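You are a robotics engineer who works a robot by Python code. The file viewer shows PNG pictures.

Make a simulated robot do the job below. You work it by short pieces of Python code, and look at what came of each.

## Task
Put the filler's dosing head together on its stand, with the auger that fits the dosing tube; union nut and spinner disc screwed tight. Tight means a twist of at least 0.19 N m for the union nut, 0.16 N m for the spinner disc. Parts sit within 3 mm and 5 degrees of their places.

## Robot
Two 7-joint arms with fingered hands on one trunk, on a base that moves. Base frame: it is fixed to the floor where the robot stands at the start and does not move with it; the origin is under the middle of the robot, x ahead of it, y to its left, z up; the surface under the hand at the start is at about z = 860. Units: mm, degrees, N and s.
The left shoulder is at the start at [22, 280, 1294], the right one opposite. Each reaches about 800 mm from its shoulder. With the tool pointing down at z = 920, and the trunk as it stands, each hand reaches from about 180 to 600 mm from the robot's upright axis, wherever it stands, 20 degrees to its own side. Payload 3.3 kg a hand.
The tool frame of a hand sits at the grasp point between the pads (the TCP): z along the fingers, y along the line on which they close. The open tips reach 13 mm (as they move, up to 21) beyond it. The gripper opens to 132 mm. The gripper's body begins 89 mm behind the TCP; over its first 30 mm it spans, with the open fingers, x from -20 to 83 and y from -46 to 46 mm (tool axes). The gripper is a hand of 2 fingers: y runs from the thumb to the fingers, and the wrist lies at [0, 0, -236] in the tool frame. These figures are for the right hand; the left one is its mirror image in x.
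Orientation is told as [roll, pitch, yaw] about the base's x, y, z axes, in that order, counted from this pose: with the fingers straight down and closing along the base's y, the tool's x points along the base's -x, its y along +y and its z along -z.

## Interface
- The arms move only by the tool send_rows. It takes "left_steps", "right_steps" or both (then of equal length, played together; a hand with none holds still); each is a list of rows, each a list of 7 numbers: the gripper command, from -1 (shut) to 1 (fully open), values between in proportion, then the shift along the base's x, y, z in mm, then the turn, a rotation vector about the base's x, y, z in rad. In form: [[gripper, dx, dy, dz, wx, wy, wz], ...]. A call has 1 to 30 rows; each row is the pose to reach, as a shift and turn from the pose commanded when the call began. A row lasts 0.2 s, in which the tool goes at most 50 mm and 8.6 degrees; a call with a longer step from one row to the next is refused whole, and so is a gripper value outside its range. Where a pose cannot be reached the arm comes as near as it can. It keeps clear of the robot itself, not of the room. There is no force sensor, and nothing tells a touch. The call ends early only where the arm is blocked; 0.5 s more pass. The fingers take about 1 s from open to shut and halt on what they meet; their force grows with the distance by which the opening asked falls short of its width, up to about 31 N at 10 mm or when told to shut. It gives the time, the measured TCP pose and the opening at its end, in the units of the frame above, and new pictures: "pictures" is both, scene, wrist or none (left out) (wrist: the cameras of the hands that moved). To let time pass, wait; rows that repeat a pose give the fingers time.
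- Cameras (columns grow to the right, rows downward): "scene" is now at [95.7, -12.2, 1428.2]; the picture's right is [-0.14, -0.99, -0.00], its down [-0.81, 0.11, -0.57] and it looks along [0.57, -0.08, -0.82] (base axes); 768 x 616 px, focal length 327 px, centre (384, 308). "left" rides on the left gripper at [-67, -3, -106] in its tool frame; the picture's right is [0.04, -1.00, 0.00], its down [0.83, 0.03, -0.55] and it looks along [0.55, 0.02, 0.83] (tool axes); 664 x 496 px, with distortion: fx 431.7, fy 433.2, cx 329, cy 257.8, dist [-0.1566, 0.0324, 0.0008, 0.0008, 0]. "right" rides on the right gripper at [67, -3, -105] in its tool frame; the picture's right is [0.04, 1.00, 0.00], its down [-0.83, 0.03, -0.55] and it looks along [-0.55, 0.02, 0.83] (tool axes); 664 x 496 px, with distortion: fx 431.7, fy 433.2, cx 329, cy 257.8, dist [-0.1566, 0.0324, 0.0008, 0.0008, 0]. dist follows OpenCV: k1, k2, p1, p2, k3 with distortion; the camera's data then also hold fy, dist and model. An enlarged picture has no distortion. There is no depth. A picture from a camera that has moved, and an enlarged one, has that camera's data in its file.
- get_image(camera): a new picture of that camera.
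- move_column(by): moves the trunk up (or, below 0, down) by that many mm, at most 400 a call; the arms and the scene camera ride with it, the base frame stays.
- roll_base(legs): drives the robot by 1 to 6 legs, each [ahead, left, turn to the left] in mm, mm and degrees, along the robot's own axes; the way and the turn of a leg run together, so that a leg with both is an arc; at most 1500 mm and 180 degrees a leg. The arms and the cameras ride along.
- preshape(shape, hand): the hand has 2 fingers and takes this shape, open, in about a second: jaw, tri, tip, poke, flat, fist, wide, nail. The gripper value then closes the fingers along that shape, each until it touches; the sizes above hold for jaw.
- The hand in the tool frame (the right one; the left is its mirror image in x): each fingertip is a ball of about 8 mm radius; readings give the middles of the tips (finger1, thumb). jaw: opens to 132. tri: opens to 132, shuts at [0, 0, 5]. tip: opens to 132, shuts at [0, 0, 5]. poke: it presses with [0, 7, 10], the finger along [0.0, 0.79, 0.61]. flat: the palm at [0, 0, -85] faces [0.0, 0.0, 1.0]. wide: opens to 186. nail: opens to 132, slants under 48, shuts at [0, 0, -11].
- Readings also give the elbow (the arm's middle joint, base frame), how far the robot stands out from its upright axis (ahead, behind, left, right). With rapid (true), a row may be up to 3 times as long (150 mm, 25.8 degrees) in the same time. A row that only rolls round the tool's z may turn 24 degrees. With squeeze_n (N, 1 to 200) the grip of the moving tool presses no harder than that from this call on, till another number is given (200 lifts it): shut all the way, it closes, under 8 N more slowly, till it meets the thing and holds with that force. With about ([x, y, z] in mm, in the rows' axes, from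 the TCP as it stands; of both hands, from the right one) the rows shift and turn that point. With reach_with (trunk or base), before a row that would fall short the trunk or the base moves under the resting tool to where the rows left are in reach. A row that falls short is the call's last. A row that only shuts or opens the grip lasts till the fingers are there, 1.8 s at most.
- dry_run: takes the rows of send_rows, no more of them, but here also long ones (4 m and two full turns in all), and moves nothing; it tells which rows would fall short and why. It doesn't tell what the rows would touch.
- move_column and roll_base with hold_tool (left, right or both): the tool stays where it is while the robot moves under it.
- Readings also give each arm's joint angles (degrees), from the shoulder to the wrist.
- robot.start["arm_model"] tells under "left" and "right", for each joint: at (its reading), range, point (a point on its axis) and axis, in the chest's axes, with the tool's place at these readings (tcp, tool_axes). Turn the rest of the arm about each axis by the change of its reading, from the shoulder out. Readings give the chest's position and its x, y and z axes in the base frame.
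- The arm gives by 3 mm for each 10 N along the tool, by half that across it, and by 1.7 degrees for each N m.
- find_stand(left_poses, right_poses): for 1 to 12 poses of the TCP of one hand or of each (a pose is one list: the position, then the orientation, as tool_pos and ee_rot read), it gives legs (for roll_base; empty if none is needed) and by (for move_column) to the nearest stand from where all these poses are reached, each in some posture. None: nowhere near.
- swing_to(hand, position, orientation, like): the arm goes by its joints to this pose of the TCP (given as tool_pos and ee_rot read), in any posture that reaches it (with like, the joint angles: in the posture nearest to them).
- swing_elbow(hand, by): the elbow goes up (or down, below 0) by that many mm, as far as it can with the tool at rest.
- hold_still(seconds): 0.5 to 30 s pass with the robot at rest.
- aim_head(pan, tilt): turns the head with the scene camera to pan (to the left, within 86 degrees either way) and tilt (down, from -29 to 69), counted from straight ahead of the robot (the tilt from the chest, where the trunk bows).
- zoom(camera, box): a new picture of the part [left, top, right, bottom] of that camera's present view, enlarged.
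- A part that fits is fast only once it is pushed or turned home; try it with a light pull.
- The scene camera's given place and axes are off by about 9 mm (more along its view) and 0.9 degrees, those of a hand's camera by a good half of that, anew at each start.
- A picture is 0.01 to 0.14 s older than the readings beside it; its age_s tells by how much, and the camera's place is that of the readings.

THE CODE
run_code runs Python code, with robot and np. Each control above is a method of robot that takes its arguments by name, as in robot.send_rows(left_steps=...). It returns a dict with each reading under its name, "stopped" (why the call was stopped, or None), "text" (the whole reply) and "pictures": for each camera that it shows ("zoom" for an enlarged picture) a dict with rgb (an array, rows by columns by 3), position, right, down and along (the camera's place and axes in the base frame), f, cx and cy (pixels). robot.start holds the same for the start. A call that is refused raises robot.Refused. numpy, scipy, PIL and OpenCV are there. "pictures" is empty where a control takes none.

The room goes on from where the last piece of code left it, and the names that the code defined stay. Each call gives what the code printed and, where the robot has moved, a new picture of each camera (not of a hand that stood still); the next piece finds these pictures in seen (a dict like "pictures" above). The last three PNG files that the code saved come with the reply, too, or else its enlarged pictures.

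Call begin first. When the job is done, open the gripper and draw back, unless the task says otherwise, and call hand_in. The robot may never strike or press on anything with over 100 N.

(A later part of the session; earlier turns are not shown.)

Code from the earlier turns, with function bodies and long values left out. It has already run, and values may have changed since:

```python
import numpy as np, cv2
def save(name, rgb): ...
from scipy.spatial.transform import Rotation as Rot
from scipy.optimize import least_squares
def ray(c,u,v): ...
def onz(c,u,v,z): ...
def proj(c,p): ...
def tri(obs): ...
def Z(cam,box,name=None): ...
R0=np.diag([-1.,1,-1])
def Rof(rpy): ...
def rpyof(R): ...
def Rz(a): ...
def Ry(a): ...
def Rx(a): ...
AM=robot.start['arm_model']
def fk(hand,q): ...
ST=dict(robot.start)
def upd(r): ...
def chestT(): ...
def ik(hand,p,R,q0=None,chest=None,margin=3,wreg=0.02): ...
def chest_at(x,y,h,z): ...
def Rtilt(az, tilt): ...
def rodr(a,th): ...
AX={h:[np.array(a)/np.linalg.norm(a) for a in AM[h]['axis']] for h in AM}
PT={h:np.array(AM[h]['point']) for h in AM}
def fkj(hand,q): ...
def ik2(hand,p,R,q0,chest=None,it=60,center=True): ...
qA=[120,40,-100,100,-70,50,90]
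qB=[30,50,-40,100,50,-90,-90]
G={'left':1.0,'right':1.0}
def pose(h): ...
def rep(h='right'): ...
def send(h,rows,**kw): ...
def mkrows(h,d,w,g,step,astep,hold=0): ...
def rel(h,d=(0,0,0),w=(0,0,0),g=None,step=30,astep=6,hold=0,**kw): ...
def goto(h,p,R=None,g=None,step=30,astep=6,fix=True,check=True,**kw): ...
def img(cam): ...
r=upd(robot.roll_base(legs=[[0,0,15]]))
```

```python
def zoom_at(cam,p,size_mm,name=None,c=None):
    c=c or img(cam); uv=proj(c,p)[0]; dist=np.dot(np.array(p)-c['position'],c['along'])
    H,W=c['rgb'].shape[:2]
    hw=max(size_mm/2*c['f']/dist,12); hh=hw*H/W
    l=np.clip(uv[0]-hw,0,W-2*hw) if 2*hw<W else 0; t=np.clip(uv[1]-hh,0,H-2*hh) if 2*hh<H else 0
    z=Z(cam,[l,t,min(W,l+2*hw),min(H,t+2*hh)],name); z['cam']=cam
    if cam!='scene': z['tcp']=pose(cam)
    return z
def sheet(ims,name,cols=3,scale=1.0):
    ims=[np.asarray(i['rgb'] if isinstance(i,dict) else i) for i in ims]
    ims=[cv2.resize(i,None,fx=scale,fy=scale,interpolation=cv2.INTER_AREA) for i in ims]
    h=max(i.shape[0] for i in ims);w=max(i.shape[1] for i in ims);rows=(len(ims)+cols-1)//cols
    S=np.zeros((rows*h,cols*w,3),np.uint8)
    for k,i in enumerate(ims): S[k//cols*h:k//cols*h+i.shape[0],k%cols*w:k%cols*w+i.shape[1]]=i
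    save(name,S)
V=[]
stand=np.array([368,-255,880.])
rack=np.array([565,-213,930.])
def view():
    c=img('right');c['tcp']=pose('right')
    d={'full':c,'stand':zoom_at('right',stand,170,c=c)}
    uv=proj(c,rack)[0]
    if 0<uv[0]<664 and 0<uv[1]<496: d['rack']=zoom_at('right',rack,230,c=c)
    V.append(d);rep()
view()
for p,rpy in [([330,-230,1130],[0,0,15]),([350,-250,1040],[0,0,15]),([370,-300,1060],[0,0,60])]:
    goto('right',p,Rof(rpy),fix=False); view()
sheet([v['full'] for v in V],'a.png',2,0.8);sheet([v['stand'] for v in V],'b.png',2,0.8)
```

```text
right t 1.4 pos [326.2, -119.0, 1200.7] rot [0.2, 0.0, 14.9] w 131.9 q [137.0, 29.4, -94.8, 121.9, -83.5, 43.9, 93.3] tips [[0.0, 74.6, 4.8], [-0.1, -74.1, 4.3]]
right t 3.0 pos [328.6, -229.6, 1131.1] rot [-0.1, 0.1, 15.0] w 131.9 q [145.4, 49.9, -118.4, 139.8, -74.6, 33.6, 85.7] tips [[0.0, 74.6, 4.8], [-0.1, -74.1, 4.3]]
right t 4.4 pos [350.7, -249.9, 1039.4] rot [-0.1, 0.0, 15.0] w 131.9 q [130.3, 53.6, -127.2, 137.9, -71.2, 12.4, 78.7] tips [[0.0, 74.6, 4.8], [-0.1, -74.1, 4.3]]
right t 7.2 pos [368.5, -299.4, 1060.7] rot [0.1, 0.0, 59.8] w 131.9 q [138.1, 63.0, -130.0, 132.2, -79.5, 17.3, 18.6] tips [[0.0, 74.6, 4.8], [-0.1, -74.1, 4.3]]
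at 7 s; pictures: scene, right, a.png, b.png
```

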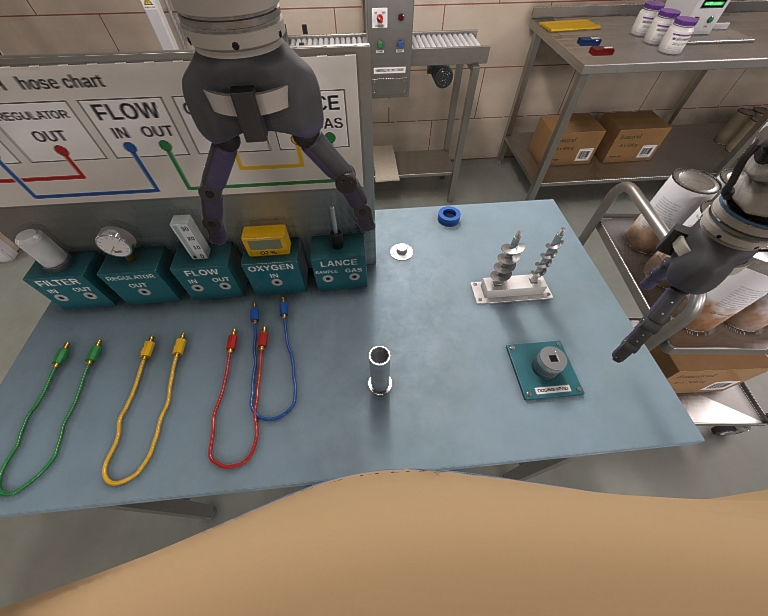

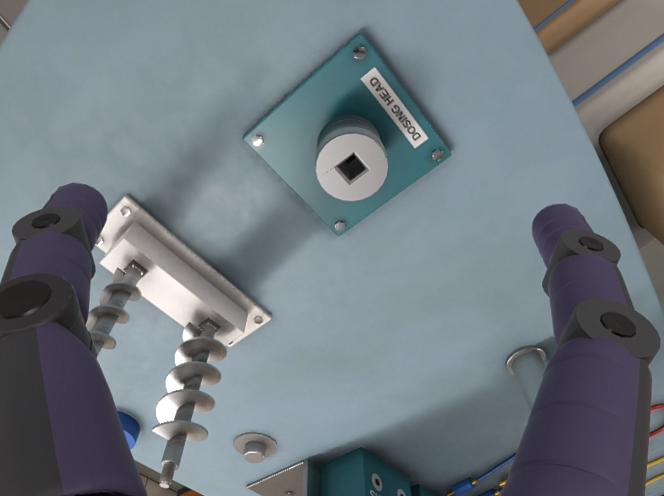

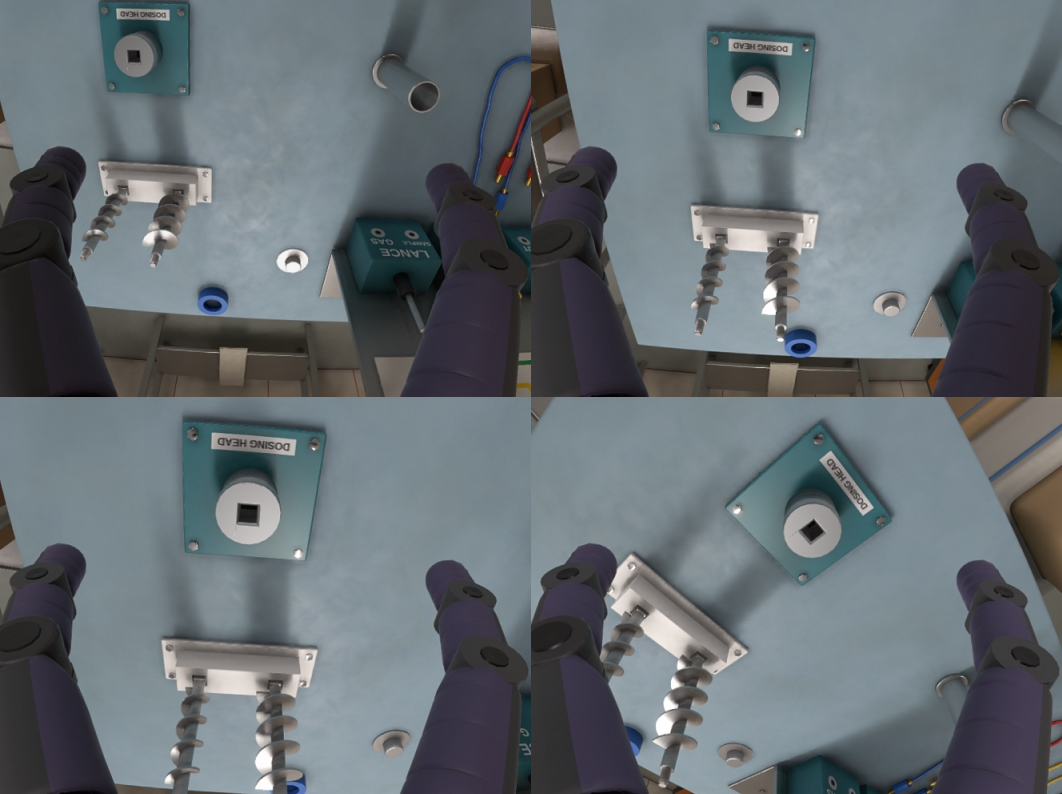

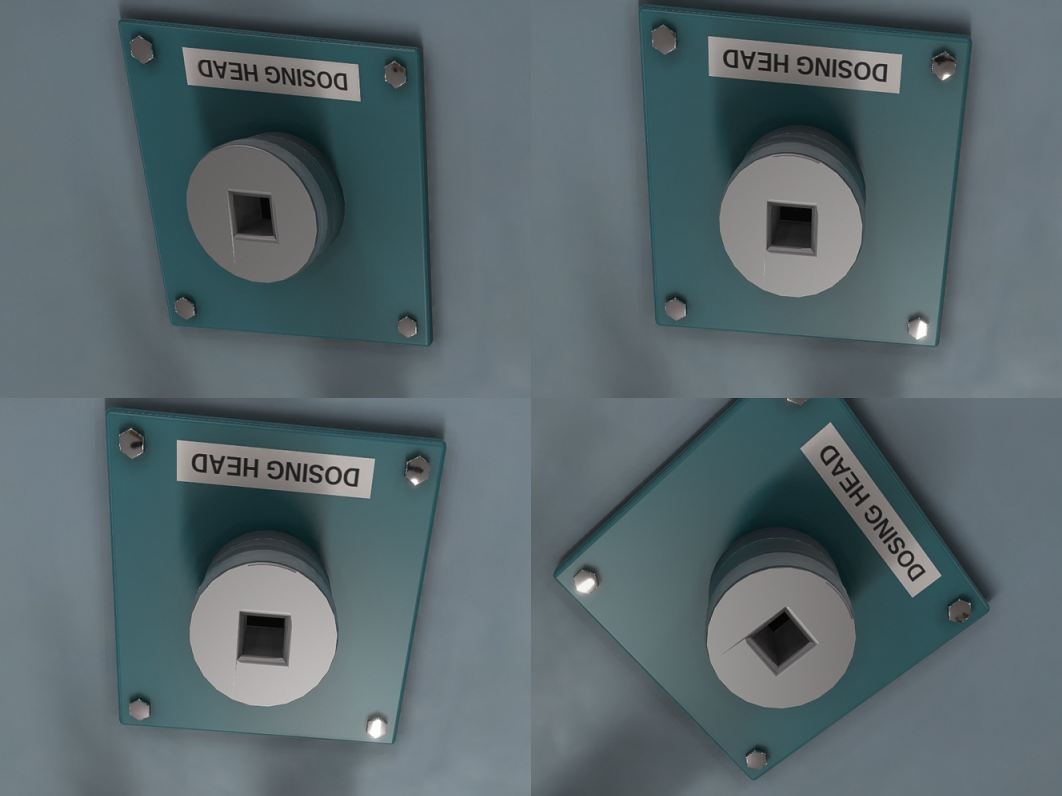

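```python
for p,rpy in [([390,-260,1090],[0,0,110]),([400,-250,1100],[0,0,190]),([400,-240,1100],[0,0,100]),([390,-220,1090],[0,0,15]),([380,-200,1080],[0,0,-40])]:
    goto('right',p,Rof(rpy),fix=False,astep=8); view()
sheet([v['stand'] for v in V[4:]],'b.png',3,0.7)
```

```text
right t 9.0 pos [389.6, -258.5, 1092.0] rot [0.0, -0.1, 110.3] w 131.9 q [138.5, 52.5, -127.9, 126.2, -75.9, 23.3, -28.3] tips [[0.0, 74.6, 4.8], [-0.1, -74.1, 4.3]]
right t 11.3 pos [401.8, -250.5, 1098.8] rot [-0.4, 0.2, -170.1] w 131.9 q [139.8, 49.4, -130.0, 123.2, -73.5, 24.9, -108.5] tips [[0.0, 74.6, 4.8], [-0.1, -74.1, 4.3]]
right t 14.1 pos [398.4, -241.6, 1099.1] rot [0.2, -0.3, 99.7] w 131.9 q [136.5, 48.9, -124.6, 123.1, -76.0, 25.2, -16.5] tips [[0.0, 74.6, 4.8], [-0.1, -74.1, 4.3]]
right t 16.7 pos [392.4, -220.6, 1090.3] rot [0.2, 0.4, 15.2] w 131.9 q [134.6, 45.6, -124.0, 124.9, -72.7, 24.2, 73.6] tips [[0.0, 74.6, 4.8], [-0.1, -74.1, 4.3]]
right t 18.5 pos [378.6, -198.2, 1079.4] rot [-0.3, -0.3, -40.0] w 131.9 q [129.8, 42.9, -118.9, 127.8, -72.7, 21.5, 135.8] tips [[0.0, 74.6, 4.8], [-0.1, -74.1, 4.3]]
at 19 s; pictures: scene, right, b.png
```

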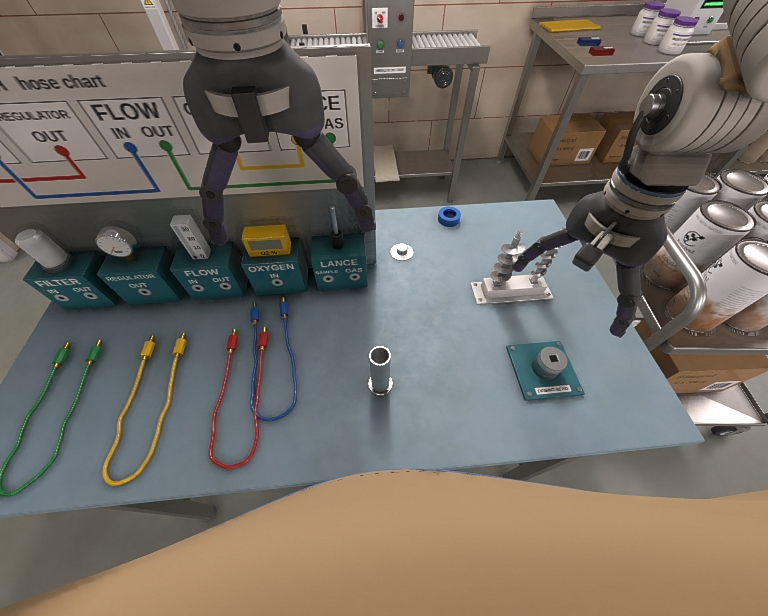

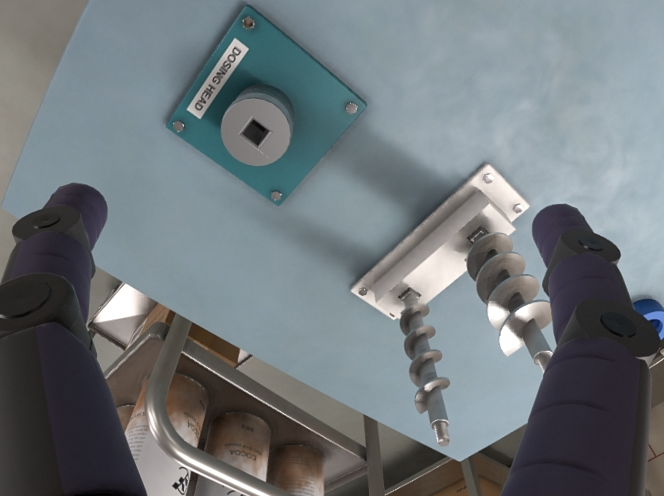

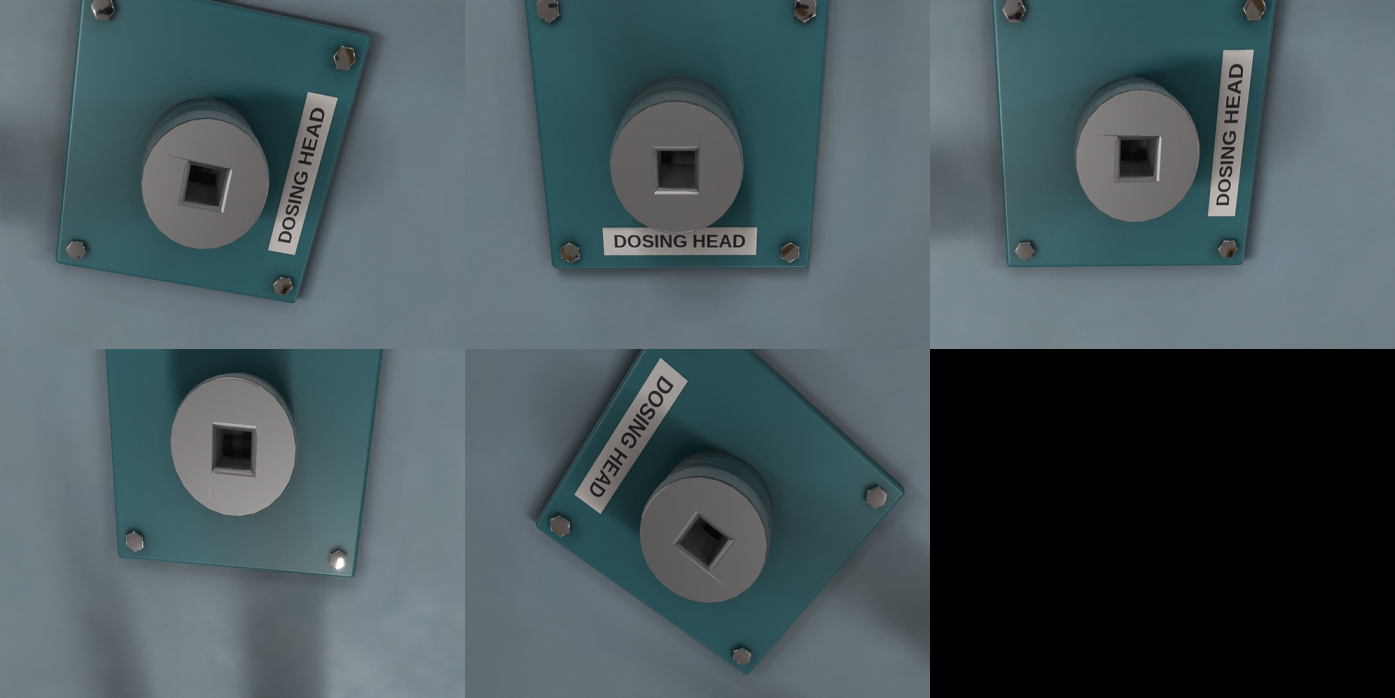

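```python
from scipy.ndimage import map_coordinates, gaussian_filter
def refine_line(im,a,b,w=4,n=30):
    a=np.array(a,float);b=np.array(b,float);d=(b-a)/np.linalg.norm(b-a);nn=np.array([-d[1],d[0]]);pts=[]
    s=np.arange(-w,w+.01,.25)
    for t in np.linspace(.08,.92,n):
        p=a+(b-a)*t;q=p+s[:,None]*nn
        pr=map_coordinates(im,[q[:,1],q[:,0]],order=1,mode='nearest');g=np.abs(np.gradient(pr));k=g.argmax()
        ww=g*(np.abs(s-s[k])<=1.6);pts.append(p+nn*(ww@s/ww.sum()))
    pts=np.array(pts,np.float32);vx,vy,x0,y0=cv2.fitLine(pts,cv2.DIST_HUBER,0.3,.01,.01).ravel()
    return np.cross([x0,y0,1],[x0+vx,y0+vy,1]).astype(float)
def refine_quad(im,Q,w=4):
    Ls=[refine_line(im,Q[i],Q[(i+1)%4],w) for i in range(4)];o=[]
    for i in range(4):
        x=np.cross(Ls[i-1],Ls[i]);o.append(x[:2]/x[2])
    return np.array(o)
# rough clicks (sheet px -> picture px): label corners in the order D-top, D-bottom(of 'DOSING'), end-bottom, end-top
cl={0:([(361,101),(359,65),(182,47),(188,85)],0.8,(0,0)),
1:([(899,93),(901,54),(709,37),(710,76)],0.8,(531,0)),
2:([(371,498),(375,459),(177,441),(177,481)],0.8,(0,398)),
3:([(915,597),(941,576),(830,423),(801,448)],0.8,(531,398)),
4:([(268,250),(294,254),(338,98),(308,93)],0.7,(0,0)),
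5:([(603,228),(604,254),(756,254),(757,227)],0.7,(465,0)),
6:([(1208,216),(1235,216),(1254,50),(1223,50)],0.7,(930,0)),
8:([(687,381),(661,358),(575,494),(600,513)],0.7,(465,349))}
OBS=[]
for i,(Q,s,o) in cl.items():
    Q=(np.array(Q,float)-o)/s; im=gaussian_filter(V[i]['stand']['rgb'][...,0].astype(float),0.6)
    Q2=refine_quad(im,refine_quad(im,Q),2.5);print(i,np.abs(Q2-Q).max())
    for k in range(4): OBS.append((V[i]['stand'],'lab%d'%k,Q2[k]))
# socket outer corners rough
sk={0:([(230,191),(271,195),(278,241),(234,235)],0.8,(0,0)),
1:([(768,201),(817,205),(816,255),(767,251)],0.8,(531,0)),
2:([(240,611),(291,615),(288,666),(238,662)],0.8,(0,398)),
3:([(791,606),(818,643),(779,674),(747,640)],0.8,(531,398)),
4:([(232,169),(222,213),(179,203),(187,160)],0.7,(0,0)),
5:([(698,194),(655,194),(654,147),(699,147)],0.7,(465,0)),
6:([(1159,137),(1158,182),(1114,181),(1116,135)],0.7,(930,0)),
7:([(213,423),(256,426),(255,476),(212,473)],0.7,(0,349)),
8:([(675,544),(699,512),(733,535),(709,572)],0.7,(465,349))}
for i,(Q,s,o) in sk.items():
    Q=(np.array(Q,float)-o)/s
    print(i,[onz(V[i]['stand'],*q,900)[:2].round() for q in Q])
sheet([v['rack'] for v in V if 'rack' in v],'a.png',3,0.8);print([i for i,v in enumerate(V) if 'rack' in v])
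```

```text
0 1.3657343573493108
1 1.917662642188958
2 1.8455035828125972
3 3.738131296156837
4 2.0495770104146516
5 1.4703031218826936
6 0.9098523264954679
8 1.4695037155276225
0 [array([ 362., -269.]), array([ 359., -255.]), array([ 374., -251.]), array([ 377., -267.])]
1 [array([ 363., -266.]), array([ 359., -251.]), array([ 375., -247.]), array([ 379., -263.])]
2 [array([ 365., -265.]), array([ 362., -249.]), array([ 378., -245.]), array([ 382., -261.])]
3 [array([ 366., -262.]), array([ 364., -247.]), array([ 380., -244.]), array([ 384., -259.])]
4 [array([ 372., -265.]), array([ 369., -249.]), array([ 386., -246.]), array([ 389., -261.])]
5 [array([ 370., -255.]), array([ 366., -240.]), array([ 383., -236.]), array([ 386., -252.])]
6 [array([ 371., -264.]), array([ 367., -249.]), array([ 384., -245.]), array([ 387., -262.])]
7 [array([ 362., -264.]), array([ 358., -249.]), array([ 375., -245.]), array([ 379., -261.])]
8 [array([ 360., -260.]), array([ 357., -245.]), array([ 371., -241.]), array([ 376., -258.])]
[0, 1, 2, 3, 4, 6, 7, 8]
at 19 s; pictures: a.png
```

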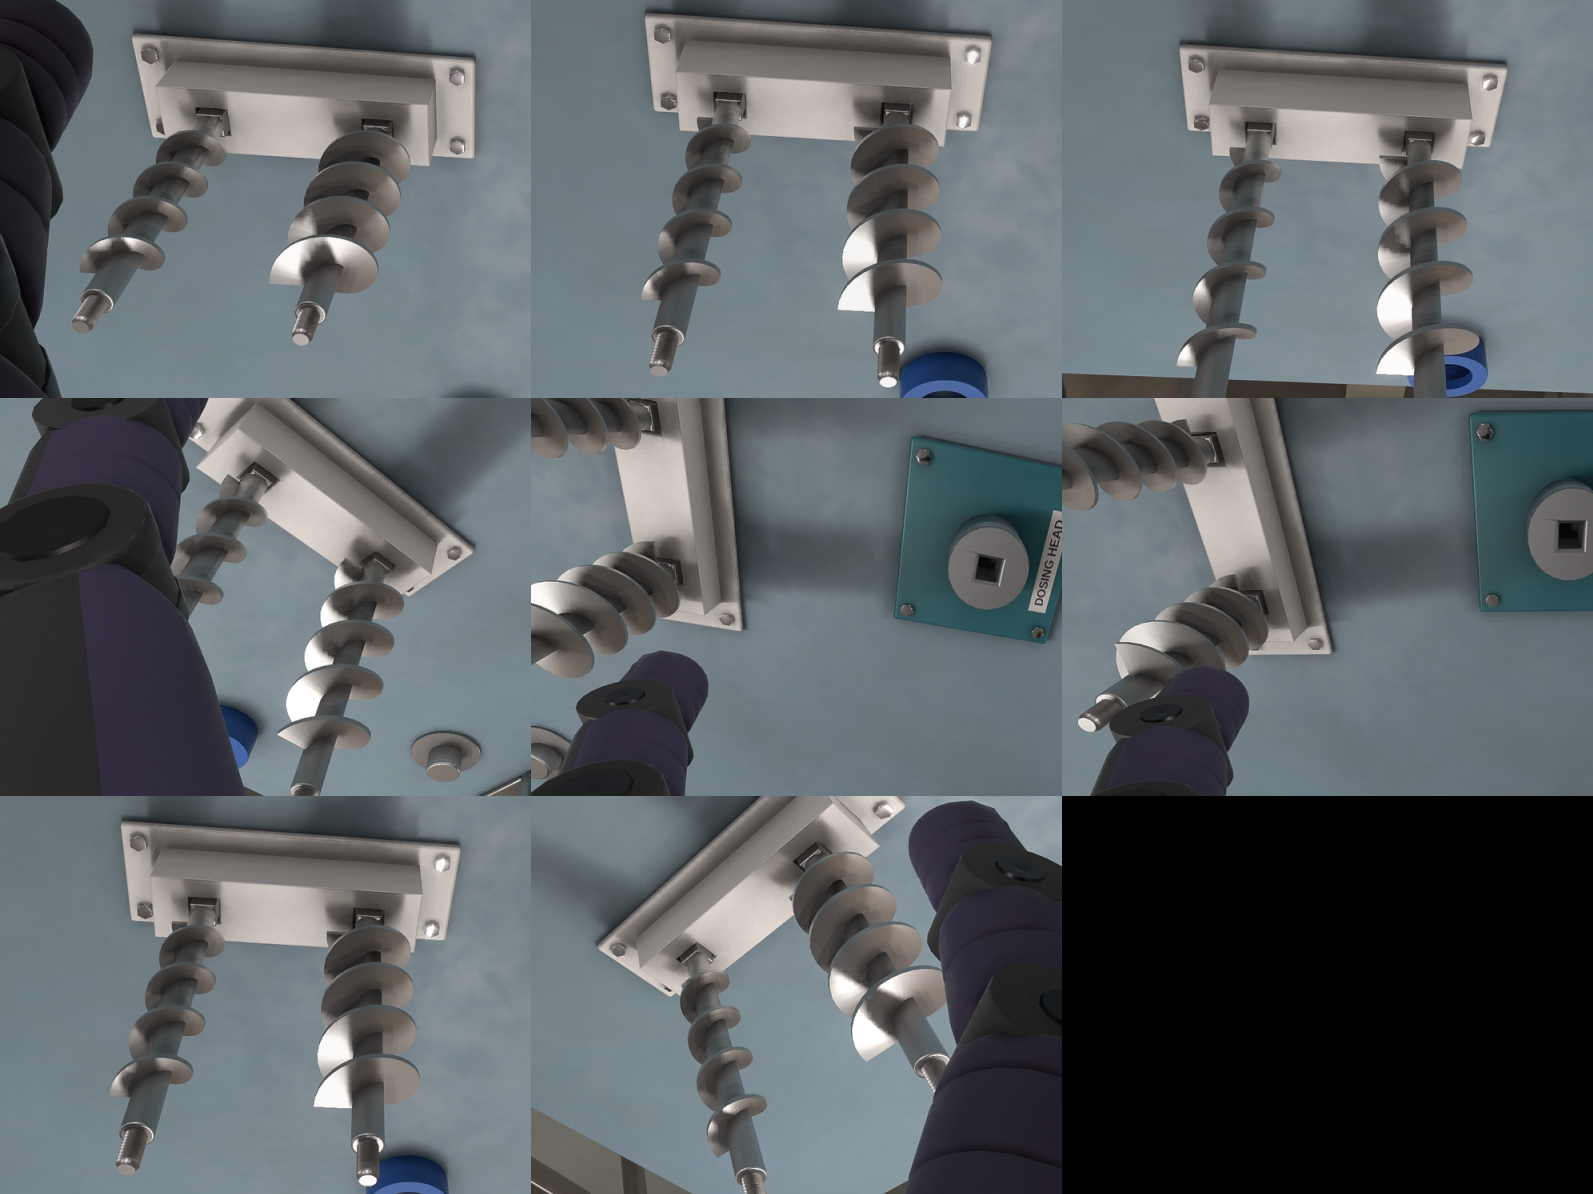

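```python
for i,(Q,s,o) in sk.items():
    Q=(np.array(Q,float)-o)/s
    for k in range(4): OBS.append((V[i]['stand'],'sk%d'%k,Q[k]))
rk={0:((0,0),dict(pnr=(133,36),pnl=(475,59),bnr=(158,86),bnl=(430,105),st=(81,326),bt=(301,339),onr=(149,55),onl=(457,77),ofl=(457,147))),
1:((531,0),dict(pnr=(646,15),pnl=(993,37),bnr=(677,70),bnl=(948,88),st=(658,370),bt=(888,381),onr=(662,35),onl=(973,57),ofl=(964,121))),
2:((1062,0),dict(pnr=(1180,46),pnl=(1507,65),bnr=(1210,102),bnl=(1468,117),onr=(1196,65),onl=(1490,84),ofl=(1477,139))),
3:((0,398),dict(pnl=(475,545),onl=(454,553))),
4:((531,398),dict(pnl=(742,630),onl=(727,620))),
6:((1062,398),dict(pnl=(1333,653),onl=(1315,644),bt=(1087,724))),
7:((0,796),dict(pnr=(121,824),pnl=(461,845),bnr=(151,877),bnl=(419,893),st=(126,1170),bt=(368,1180),onr=(138,843),onl=(442,864),ofl=(432,930))),
8:((531,796),dict(pnr=(596,945),onr=(617,950),onl=(882,810)))}
for i,(o,d) in rk.items():
    for k,uv in d.items(): OBS.append((V[i]['rack'],k,(np.array(uv,float)-o)/0.8))
CAL={'right':np.zeros(6),'left':np.zeros(6),'scene':np.zeros(6)}
def cor(c,x=None,cam=None):
    x=CAL[cam or c['cam']] if x is None else x
    M=np.array([c['right'],c['down'],c['along']],float).T
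    u,_,vt=np.linalg.svd(M);M=u@vt
    M2=M@Rot.from_rotvec(np.radians(x[3:6])).as_matrix()
    d=dict(c);d['position']=np.array(c['position'])+M@x[:3];d['right'],d['down'],d['along']=M2.T;return d
def BA(OBS,x0=np.zeros(6),sp=0.3,sr=0.08,verbose=True):
    names=sorted({o[1] for o in OBS}); keys=[]
    def key(c): return tuple(np.round(c['position'],1))
    for c,_,_ in OBS:
        if key(c) not in keys: keys.append(key(c))
    X0=np.array([tri([(cor(c,x0),*uv) for c,n,uv in OBS if n==nm])[0] for nm in names])
    def f(x):
        X=x[6:6+3*len(names)].reshape(-1,3);D=x[6+3*len(names):].reshape(-1,6);r=[];cache={}
        for c,n,uv in OBS:
            if id(c) not in cache: cache[id(c)]=cor(c,x[:6]+D[keys.index(key(c))])
            r.append((proj(cache[id(c)],X[names.index(n)])[0]-uv)/(0.5 if n.startswith('lab') else 1.5))
        return np.r_[np.ravel(r),(D/np.array([sp]*3+[sr]*3)).ravel(),x[:6]/np.array([5]*3+[.6]*3)]
    s=least_squares(f,np.r_[x0,X0.ravel(),np.zeros(6*len(keys))],loss='soft_l1')
    C=np.linalg.inv(s.jac.T@s.jac);sd=np.sqrt(np.diag(C))
    X=dict(zip(names,s.x[6:6+3*len(names)].reshape(-1,3)))
    if verbose:
        print('cal',s.x[:6],'sd',sd[:6],'rms',np.sqrt(np.mean(s.fun[:2*len(OBS)]**2)))
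        for i,n in enumerate(names): print(n,X[n],sd[6+3*i:9+3*i])
        print(s.x[6+3*len(names):].reshape(-1,6))
    return s.x[:6],X
CAL['right'],X=BA(OBS)
```

```text
cal [-0.42  4.3   1.39 -0.56  0.81 -0.13] sd [0.74 3.26 4.78 0.14 0.18 0.23] rms 3.919209728951455
bnl [ 530.78 -148.59  886.39] [1.8  1.04 6.32]
bnr [ 556.96 -275.03  889.63] [1.74 1.03 6.17]
bt [ 548.76 -169.78 1039.  ] [1.02 0.94 5.81]
lab0 [ 331.2  -227.14  870.23] [0.35 0.38 5.87]
lab1 [ 319.46 -229.83  870.31] [0.38 0.42 5.87]
lab2 [ 333.71 -292.18  869.87] [0.47 0.43 5.87]
lab3 [ 345.45 -289.49  869.96] [0.44 0.4  5.87]
ofl [ 561.49 -129.54  869.82] [1.77 1.08 6.19]
onl [ 520.62 -138.85  869.97] [1.03 0.88 6.  ]
onr [ 553.39 -286.72  870.2 ] [1.59 1.05 6.19]
pnl [ 510.64 -132.14  863.6 ] [1.01 0.91 6.03]
pnr [ 548.68 -296.86  864.12] [1.77 1.09 6.28]
sk0 [ 367.17 -259.35  911.27] [0.37 0.32 5.86]
sk1 [ 363.67 -244.35  911.99] [0.32 0.31 5.85]
sk2 [ 379.34 -240.62  911.06] [0.33 0.32 5.87]
sk3 [ 382.92 -256.05  911.61] [0.33 0.31 5.86]
st [ 566.52 -247.63 1038.85] [1.98 1.06 5.94]
[[-0.02 -0.01 -0.05 -0.   -0.01  0.01]
 [ 0.04  0.18  0.34 -0.1  -0.03  0.02]
 [ 0.29 -0.14  0.    0.03  0.1   0.03]
 [-0.23 -0.21 -0.09  0.05 -0.07 -0.02]
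 [ 0.1   0.49  0.07 -0.26  0.02  0.02]
 [-0.03 -0.16 -0.09  0.05  0.03 -0.02]
 [ 0.16  0.24 -0.35 -0.03  0.04 -0.02]
 [ 0.    0.05 -0.07 -0.02  0.01 -0.05]
 [-0.56 -0.23  0.4   0.11 -0.09  0.03]]
at 19 s; pictures: none, as the robot has not moved
```

```python
for i,v in enumerate(V):
    for kk in ('stand','rack'):
        if kk not in v: continue
        c=v[kk]; cc=cor(c)
        print(i,kk,c['rgb'].shape,c['f'],c['cx'],c['cy'],c['age_s'],' '.join('%s%s'%(n,(proj(cc,X[n])[0]-uv).round(0)) for c2,n,uv in OBS if c2 is c))
```

```text
0 stand (498, 664, 3) 1261.0 815.1 846.0 0.028 lab0[-0. -0.] lab1[-0. -0.] lab2[-0. -0.] lab3[-0. -0.] sk0[-2. -2.] sk1[ 1. -2.] sk2[0. 0.] sk3[-0.  4.]
0 rack (498, 664, 3) 1231.8 778.3 210.4 0.028 pnr[-0. -1.] pnl[ 1. -1.] bnr[-0.  0.] bnl[-2.  1.] st[-1.  1.] bt[-0. -0.] onr[-0. -0.] onl[-1.  1.] ofl[ 0. -0.]
1 stand (498, 664, 3) 1257.4 470.7 681.1 0.04 lab0[-0.  4.] lab1[-0.  4.] lab2[0. 4.] lab3[0. 4.] sk0[0. 3.] sk1[-0.  4.] sk2[-1.  2.] sk3[-0.  3.]
1 rack (498, 664, 3) 1155.2 493.7 22.1 0.04 pnr[-1.  2.] pnl[-2.  1.] bnr[-1.  3.] bnl[0. 2.] st[0. 3.] bt[-1.  2.] onr[-0.  2.] onl[-1.  1.] ofl[-1.  2.]
2 stand (498, 664, 3) 967.6 372.1 551.1 0.038 lab0[ 3. -1.] lab1[ 3. -1.] lab2[ 3. -1.] lab3[ 3. -1.] sk0[ 4. -2.] sk1[ 3. -1.] sk2[ 2. -3.] sk3[ 2. -2.]
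2 rack (498, 664, 3) 894.9 414.8 -35.7 0.038 pnr[ 2. -1.] pnl[ 3. -1.] bnr[ 2. -1.] bnl[ 3. -2.] onr[ 2. -1.] onl[ 2. -1.] ofl[ 3. -0.]
3 stand (498, 664, 3) 1103.2 253.6 532.8 0.039 lab0[-2. -2.] lab1[-2. -2.] lab2[-2. -2.] lab3[-2. -2.] sk0[-8. -2.] sk1[-2. -1.] sk2[-4. -2.] sk3[-4. -4.]
3 rack (498, 664, 3) 818.2 701.8 76.4 0.039 pnl[-2.  4.] onl[-1.  1.]
4 stand (498, 664, 3) 1103.7 254.1 653.5 0.017 lab0[0. 7.] lab1[0. 7.] lab2[0. 8.] lab3[1. 8.] sk0[-0.  9.] sk1[1. 7.] sk2[ 1. 10.] sk3[1. 9.]
4 rack (498, 664, 3) 610.9 550.1 429.2 0.017 pnl[1. 4.] onl[-1.  4.]
5 stand (498, 664, 3) 1203.8 335.4 614.3 0.031 lab0[ 0. -2.] lab1[ 0. -2.] lab2[ 1. -2.] lab3[ 1. -2.] sk0[ 0. -4.] sk1[-1. -2.] sk2[-2. -3.] sk3[-0. -2.]
6 stand (498, 664, 3) 1057.7 206.1 686.6 0.029 lab0[1. 1.] lab1[2. 1.] lab2[1. 1.] lab3[1. 1.] sk0[3. 1.] sk1[1. 0.] sk2[3. 2.] sk3[2. 3.]
6 rack (498, 664, 3) 645.4 580.9 453.4 0.029 pnl[-1.  1.] onl[-1.  2.] bt[-0.  3.]
7 stand (498, 664, 3) 993.8 444.3 647.5 0.026 sk0[-3. -2.] sk1[-4.  0.] sk2[-5. -3.] sk3[-4. -4.]
7 rack (498, 664, 3) 962.0 476.1 107.1 0.026 pnr[-2. -4.] pnl[-4. -2.] bnr[-2. -4.] bnl[-3. -1.] st[-3. -5.] bt[-4. -5.] onr[-3. -3.] onl[-3. -2.] ofl[-3. -2.]
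8 stand (498, 664, 3) 1089.5 529.8 595.9 0.024 lab0[-0.  1.] lab1[-0.  1.] lab2[-0.  1.] lab3[-0.  1.] sk0[-2.  1.] sk1[-3.  0.] sk2[2. 7.] sk3[1. 1.]
8 rack (498, 664, 3) 886.8 40.0 122.9 0.024 pnr[3. 3.] onr[1. 1.] onl[-62. -60.]
at 19 s; pictures: none, as the robot has not moved
```

```python
OBS=[o for o in OBS if not(o[0] is V[8]['rack'] and o[1]=='onl')]
CAL['right'],X=BA(OBS,sp=0.5,sr=0.15)
def feas(p,R,h='right'):
    q,e,m,el=ik2(h,p,R,ST[h+'_joint angles']);return q.round(),round(e,1),round(m),el.round()
cand=[([380,-180,1040],[-30,0,15]),([420,-330,1040],[25,0,15]),([390,-240,1020],[0,-20,15]),([430,-240,1080],[0,20,15]),([400,-290,1040],[0,-25,100]),([390,-190,1040],[0,-30,-50])]
for p,rpy in cand: print(p,rpy,feas(p,Rof(rpy)))
```

```text
cal [-0.7   4.23  1.74 -0.5   0.85 -0.13] sd [0.88 3.35 4.9  0.16 0.23 0.32] rms 0.6988463680877303
bnl [ 530.97 -148.62  885.05] [1.98 1.25 6.58]
bnr [ 557.14 -275.22  888.33] [1.85 1.35 6.43]
bt [ 548.94 -169.88 1038.1 ] [1.15 1.21 5.98]
lab0 [ 331.07 -227.28  869.08] [0.52 0.59 6.12]
lab1 [ 319.3  -229.97  869.16] [0.55 0.64 6.12]
lab2 [ 333.6  -292.46  868.68] [0.67 0.64 6.12]
lab3 [ 345.37 -289.76  868.76] [0.64 0.6  6.12]
ofl [ 561.73 -129.52  868.35] [2.03 1.33 6.47]
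onl [ 520.5  -138.95  868.7 ] [1.26 1.1  6.27]
onr [ 553.69 -286.94  868.78] [1.69 1.38 6.44]
pnl [ 510.76 -132.1   862.3 ] [1.27 1.11 6.3 ]
pnr [ 548.9  -297.09  862.7 ] [1.86 1.4  6.55]
sk0 [ 367.14 -259.52  910.32] [0.51 0.48 6.08]
sk1 [ 363.63 -244.5   911.05] [0.46 0.47 6.07]
sk2 [ 379.33 -240.76  910.09] [0.46 0.46 6.08]
sk3 [ 382.92 -256.2   910.65] [0.47 0.46 6.08]
st [ 566.83 -247.82 1037.75] [2.01 1.36 6.1 ]
[[-0.03  0.   -0.05 -0.01 -0.01  0.03]
 [ 0.15  0.26  0.51 -0.07 -0.07  0.03]
 [ 0.3  -0.21  0.15  0.06  0.09  0.03]
 [-0.27 -0.33 -0.19  0.07 -0.08 -0.03]
 [ 0.17  0.7   0.11 -0.2   0.02  0.01]
 [-0.07 -0.21 -0.19  0.03  0.07 -0.05]
 [ 0.25  0.2  -0.44 -0.04  0.04 -0.04]
 [-0.05  0.13 -0.37 -0.03  0.04 -0.05]
 [-0.7  -0.3   0.94  0.13 -0.09  0.06]]
[380, -180, 1040] [-30, 0, 15] (array([ 125.,    1., -133.,  117.,  -70.,   22.,   99.]), 0.0, 14, array([ 331., -185., 1445.]))
[420, -330, 1040] [25, 0, 15] (array([ 124.,   75., -127.,   96.,  -77.,   31.,   22.]), 0.0, 7, array([ 250., -509., 1334.]))
[390, -240, 1020] [0, -20, 15] (array([ 123.,   59., -127.,  144.,  -69.,  -17.,   82.]), 14.3, 0, array([ 302., -456., 1372.]))
[430, -240, 1080] [0, 20, 15] (array([ 125.,   27., -140.,   86.,  -76.,   48.,   43.]), 0.0, 7, array([ 348., -317., 1429.]))
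[400, -290, 1040] [0, -25, 100] (array([ 121.,   79., -119.,  111.,  -73.,   26.,  -51.]), 0.0, 11, array([ 239., -518., 1323.]))
[390, -190, 1040] [0, -30, -50] (array([ 126.,    5., -130.,  131.,  -72.,    6.,  172.]), 24.0, 0, array([ 335., -208., 1448.]))
at 19 s; pictures: none, as the robot has not moved
```

```python
n0=len(V)
for p,rpy in [([390,-200,1070],[0,0,15]),([380,-170,1040],[-30,0,15]),([430,-240,1090],[0,20,15]),([410,-330,1050],[22,0,15]),([400,-290,1050],[0,-25,100])]:
    goto('right',p,Rof(rpy),fix=False,astep=6); view()
sheet([v['stand'] for v in V[n0:]],'b.png',3,0.7)
```

```text
right t 20.9 pos [389.8, -199.5, 1071.1] rot [0.3, 0.4, 14.9] w 131.9 q [129.6, 42.4, -122.8, 124.8, -70.1, 20.6, 77.7] tips [[0.0, 74.6, 4.8], [-0.1, -74.1, 4.3]]
right t 23.1 pos [380.7, -170.6, 1039.9] rot [-29.9, -0.3, 15.1] w 131.9 q [124.2, 0.8, -129.9, 116.6, -72.4, 22.4, 99.8] tips [[0.0, 74.6, 4.8], [-0.1, -74.1, 4.3]]
right t 25.0 pos [430.7, -242.3, 1089.5] rot [0.4, 20.0, 15.5] w 131.9 q [128.9, 26.2, -143.8, 88.4, -73.4, 50.3, 44.2] tips [[0.0, 74.6, 4.8], [-0.1, -74.1, 4.3]]
right t 27.2 pos [408.1, -328.7, 1050.8] rot [21.8, 0.2, 14.5] w 131.9 q [139.0, 75.4, -138.6, 104.8, -75.8, 29.6, 28.9] tips [[0.0, 74.6, 4.8], [-0.1, -74.1, 4.3]]
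right t 31.2 pos [400.9, -289.6, 1048.7] rot [-0.3, -24.8, 100.3] w 131.9 q [134.1, 77.9, -131.4, 112.6, -71.6, 27.4, -48.5] tips [[0.0, 74.6, 4.8], [-0.1, -74.1, 4.3]]
at 31 s; pictures: scene, right, b.png
```

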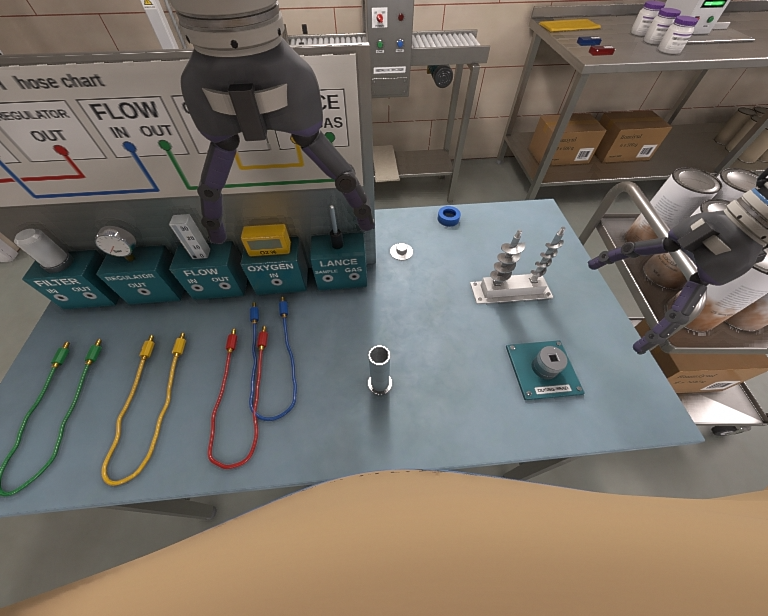

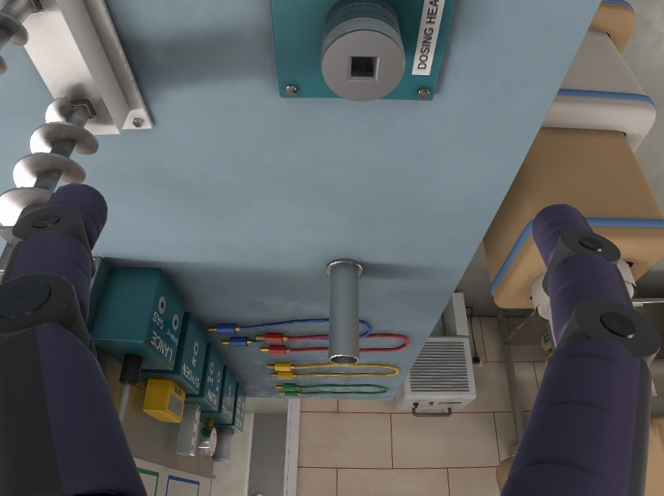

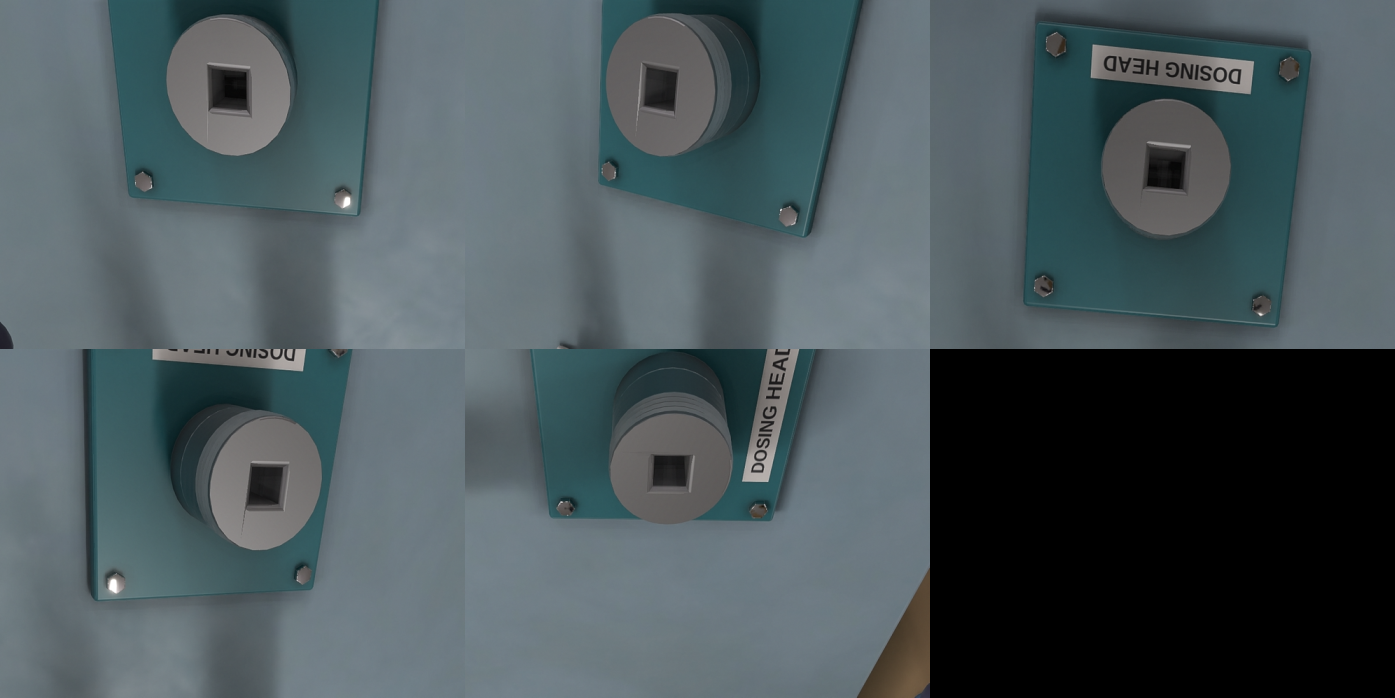

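```python
add={9:(.7,(0,0),dict(sk0=(207,63),sk1=(250,66),sk2=(252,116),sk3=(209,113),sfr=(144,181),sfl=(343,197))),
10:(.7,(465,0),dict(sk0=(640,62),sk1=(678,65),sk2=(675,116),sk3=(638,110),sfr=(608,171),sfl=(788,215))),
11:(.7,(930,0),dict(sk0=(1145,141),sk1=(1191,145),sk2=(1188,194),sk3=(1143,190),sfr=(1043,287),sfl=(1261,306))),
12:(.7,(0,349),dict(sk0=(249,461),sk1=(290,461),sk2=(284,510),sk3=(244,511),sfr=(115,583),sfl=(304,575),lab0=(303.3,371.3))),
13:(.7,(465,349),dict(sk0=(694,455),sk1=(691,493),sk2=(648,492),sk3=(648,454),sfl=(565,508),lab0=(742.5,481),lab1=(768,482))),
0:(.8,(0,0),dict(sfr=(184,308),sfl=(407,327))),1:(.8,(531,0),dict(sfr=(675,308),sfl=(918,328))),2:(.8,(0,398),dict(sfr=(139,709),sfl=(376,727))),3:(.8,(531,398),dict(sfr=(585,581),sfl=(756,760))),
4:(.7,(0,0),dict(sfl=(76,249))),6:(.7,(930,0),dict(sfl=(1025,250))),7:(.7,(0,349),dict(sfr=(134,541),sfl=(339,560))),8:(.7,(465,349),dict(sfr=(741,657),sfl=(876,497)))}
for i,(s,o,d) in add.items():
    for k,uv in d.items(): OBS.append((V[i]['stand'],k,(np.array(uv,float)-o)/s))
Q=(np.array([(1251,94),(1254,61),(1092,45),(1091,78)],float)-(930,0))/.7;im=gaussian_filter(V[11]['stand']['rgb'][...,0].astype(float),0.6)
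Q2=refine_quad(im,refine_quad(im,Q),2.5)
for k in range(4): OBS.append((V[11]['stand'],'lab%d'%k,Q2[k]))
CAL['right'],X=BA(OBS,sp=0.5,sr=0.15)
```

```text
cal [-0.13  4.36  2.29 -0.5   0.69 -0.05] sd [0.69 0.98 1.5  0.12 0.18 0.23] rms 0.7199529171585483
bnl [ 531.19 -148.9   884.83] [1.89 1.07 2.93]
bnr [ 557.1  -275.47  888.18] [1.81 1.03 2.54]
bt [ 548.99 -170.04 1037.87] [1.06 0.93 1.6 ]
lab0 [ 331.2  -227.05  869.15] [0.49 0.48 1.41]
lab1 [ 319.46 -229.7   869.29] [0.52 0.52 1.41]
lab2 [ 333.58 -292.11  868.85] [0.57 0.55 1.41]
lab3 [ 345.33 -289.44  868.92] [0.54 0.52 1.41]
ofl [ 562.01 -129.89  868.1 ] [1.85 1.09 2.58]
onl [ 520.65 -139.24  868.65] [1.09 0.91 2.  ]
onr [ 553.61 -287.2   868.63] [1.65 1.06 2.49]
pnl [ 510.92 -132.39  862.28] [1.08 0.93 2.04]
pnr [ 548.81 -297.34  862.59] [1.84 1.11 2.75]
sfl [ 407.94 -195.43  871.2 ] [0.47 0.44 1.51]
sfr [ 428.4  -285.26  870.66] [0.55 0.54 1.56]
sk0 [ 367.15 -259.48  910.53] [0.44 0.43 1.34]
sk1 [ 363.48 -244.37  911.12] [0.42 0.41 1.32]
sk2 [ 379.35 -240.5   910.4 ] [0.4  0.4  1.34]
sk3 [ 383.08 -256.05  910.49] [0.42 0.41 1.33]
st [ 566.72 -247.94 1037.58] [1.98 1.03 2.04]
[[-0.05 -0.04  0.09 -0.02  0.05  0.02]
 [ 0.23  0.19  0.49 -0.06 -0.02  0.03]
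 [ 0.32 -0.3   0.02  0.06  0.13  0.04]
 [-0.19 -0.38 -0.11  0.09 -0.03 -0.02]
 [ 0.15  0.62  0.05 -0.2   0.05  0.01]
 [-0.07 -0.28 -0.23  0.06  0.08 -0.04]
 [ 0.24  0.15 -0.6  -0.02  0.06 -0.03]
 [-0.02  0.09 -0.44  0.    0.08 -0.05]
 [-0.76 -0.37  0.86  0.14 -0.05  0.03]
 [ 0.23 -0.15 -0.1   0.02  0.03  0.09]
 [-0.12 -0.1  -0.04  0.07 -0.07  0.03]
 [-0.27  0.4  -0.1  -0.04 -0.15 -0.02]
 [-0.15  0.21  0.2  -0.09 -0.21 -0.09]
 [ 0.2   0.1   0.18 -0.08  0.01  0.01]]
at 31 s; pictures: none, as the robot has not moved
```

```python
SK=np.mean([X['sk%d'%k] for k in range(4)],0);print(SK)
def rect(c,origin,ex,ey,xr,yr,s=6):
    """picture resampled on the plane origin+x*ex+y*ey; x to the right, y upward"""
    xs=np.arange(xr[0],xr[1],1/s);ys=np.arange(yr[1],yr[0],-1/s)
    Pp=np.array(origin,float)+xs[None,:,None]*np.array(ex,float)+ys[:,None,None]*np.array(ey,float)
    uv=proj(c,Pp.reshape(-1,3)).reshape(len(ys),len(xs),2).astype(np.float32)
    return cv2.remap(np.ascontiguousarray(c['rgb']),uv[...,0],uv[...,1],cv2.INTER_CUBIC)
def grid(im,xr,yr,s,d=10,y0=0):
    im=im.copy()
    for x in np.arange(np.ceil(xr[0]/d)*d,xr[1],d):
        u=int(round((x-xr[0])*s));cv2.line(im,(u,0),(u,12),(255,255,0),1);cv2.putText(im,'%d'%x,(u+2,24),0,.38,(255,255,0),1)
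        for y in np.arange(np.ceil(yr[0]/d)*d,yr[1],d): cv2.circle(im,(u,int(round((yr[1]-y)*s))),1,(255,0,0),-1)
    for y in np.arange(np.ceil(yr[0]/d)*d,yr[1],d):
        v=int(round((yr[1]-y)*s));cv2.line(im,(0,v),(12,v),(255,255,0),1);cv2.putText(im,'%d'%(y+y0),(14,v+4),0,.38,(255,255,0),1)
    return im
def side(c,axy,zr,hw=40,s=5,d=10):
    c=cor(c);o=np.array([axy[0],axy[1],0.]);v=o-c['position'];v[2]=0;v/=np.linalg.norm(v);ex=np.array([v[1],-v[0],0])
    return grid(rect(c,o,ex,[0,0,1],(-hw,hw),zr,s),(-hw,hw),zr,s,d),ex
def top(c,p,hw=40,s=6,d=10):
    return grid(rect(cor(c),p,[1,0,0],[0,1,0],(-hw,hw),(-hw,hw),s),(-hw,hw),(-hw,hw),s,d)
tubeV=[zoom_at('right',[303,47,915],200)]
goto('right',[440,-220,1080],Rof([0,0,13]),fix=False)
goto('right',[480,-230,1075],Rof([0,-12,13]),fix=False);rep()
augV=[zoom_at('right',[558,-210,965],200,'a.png')]
sheet([side(augV[0],X['st'],(870,1050),30)[0],side(augV[0],X['bt'],(870,1050),30)[0],side(V[7]['rack'],X['st'],(870,1050),30)[0],side(tubeV[0],[303,47],(840,1020),30)[0]],'b.png',4)
```

```text
[ 373.27 -250.1   910.64]
right t 35.6 pos [480.1, -231.0, 1074.4] rot [0.1, -11.9, 12.9] w 131.9 q [128.7, 48.6, -124.8, 114.6, -70.2, 9.3, 64.3] tips [[0.0, 74.6, 4.8], [-0.1, -74.1, 4.3]]
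at 36 s; pictures: scene, right, a.png, b.png
```

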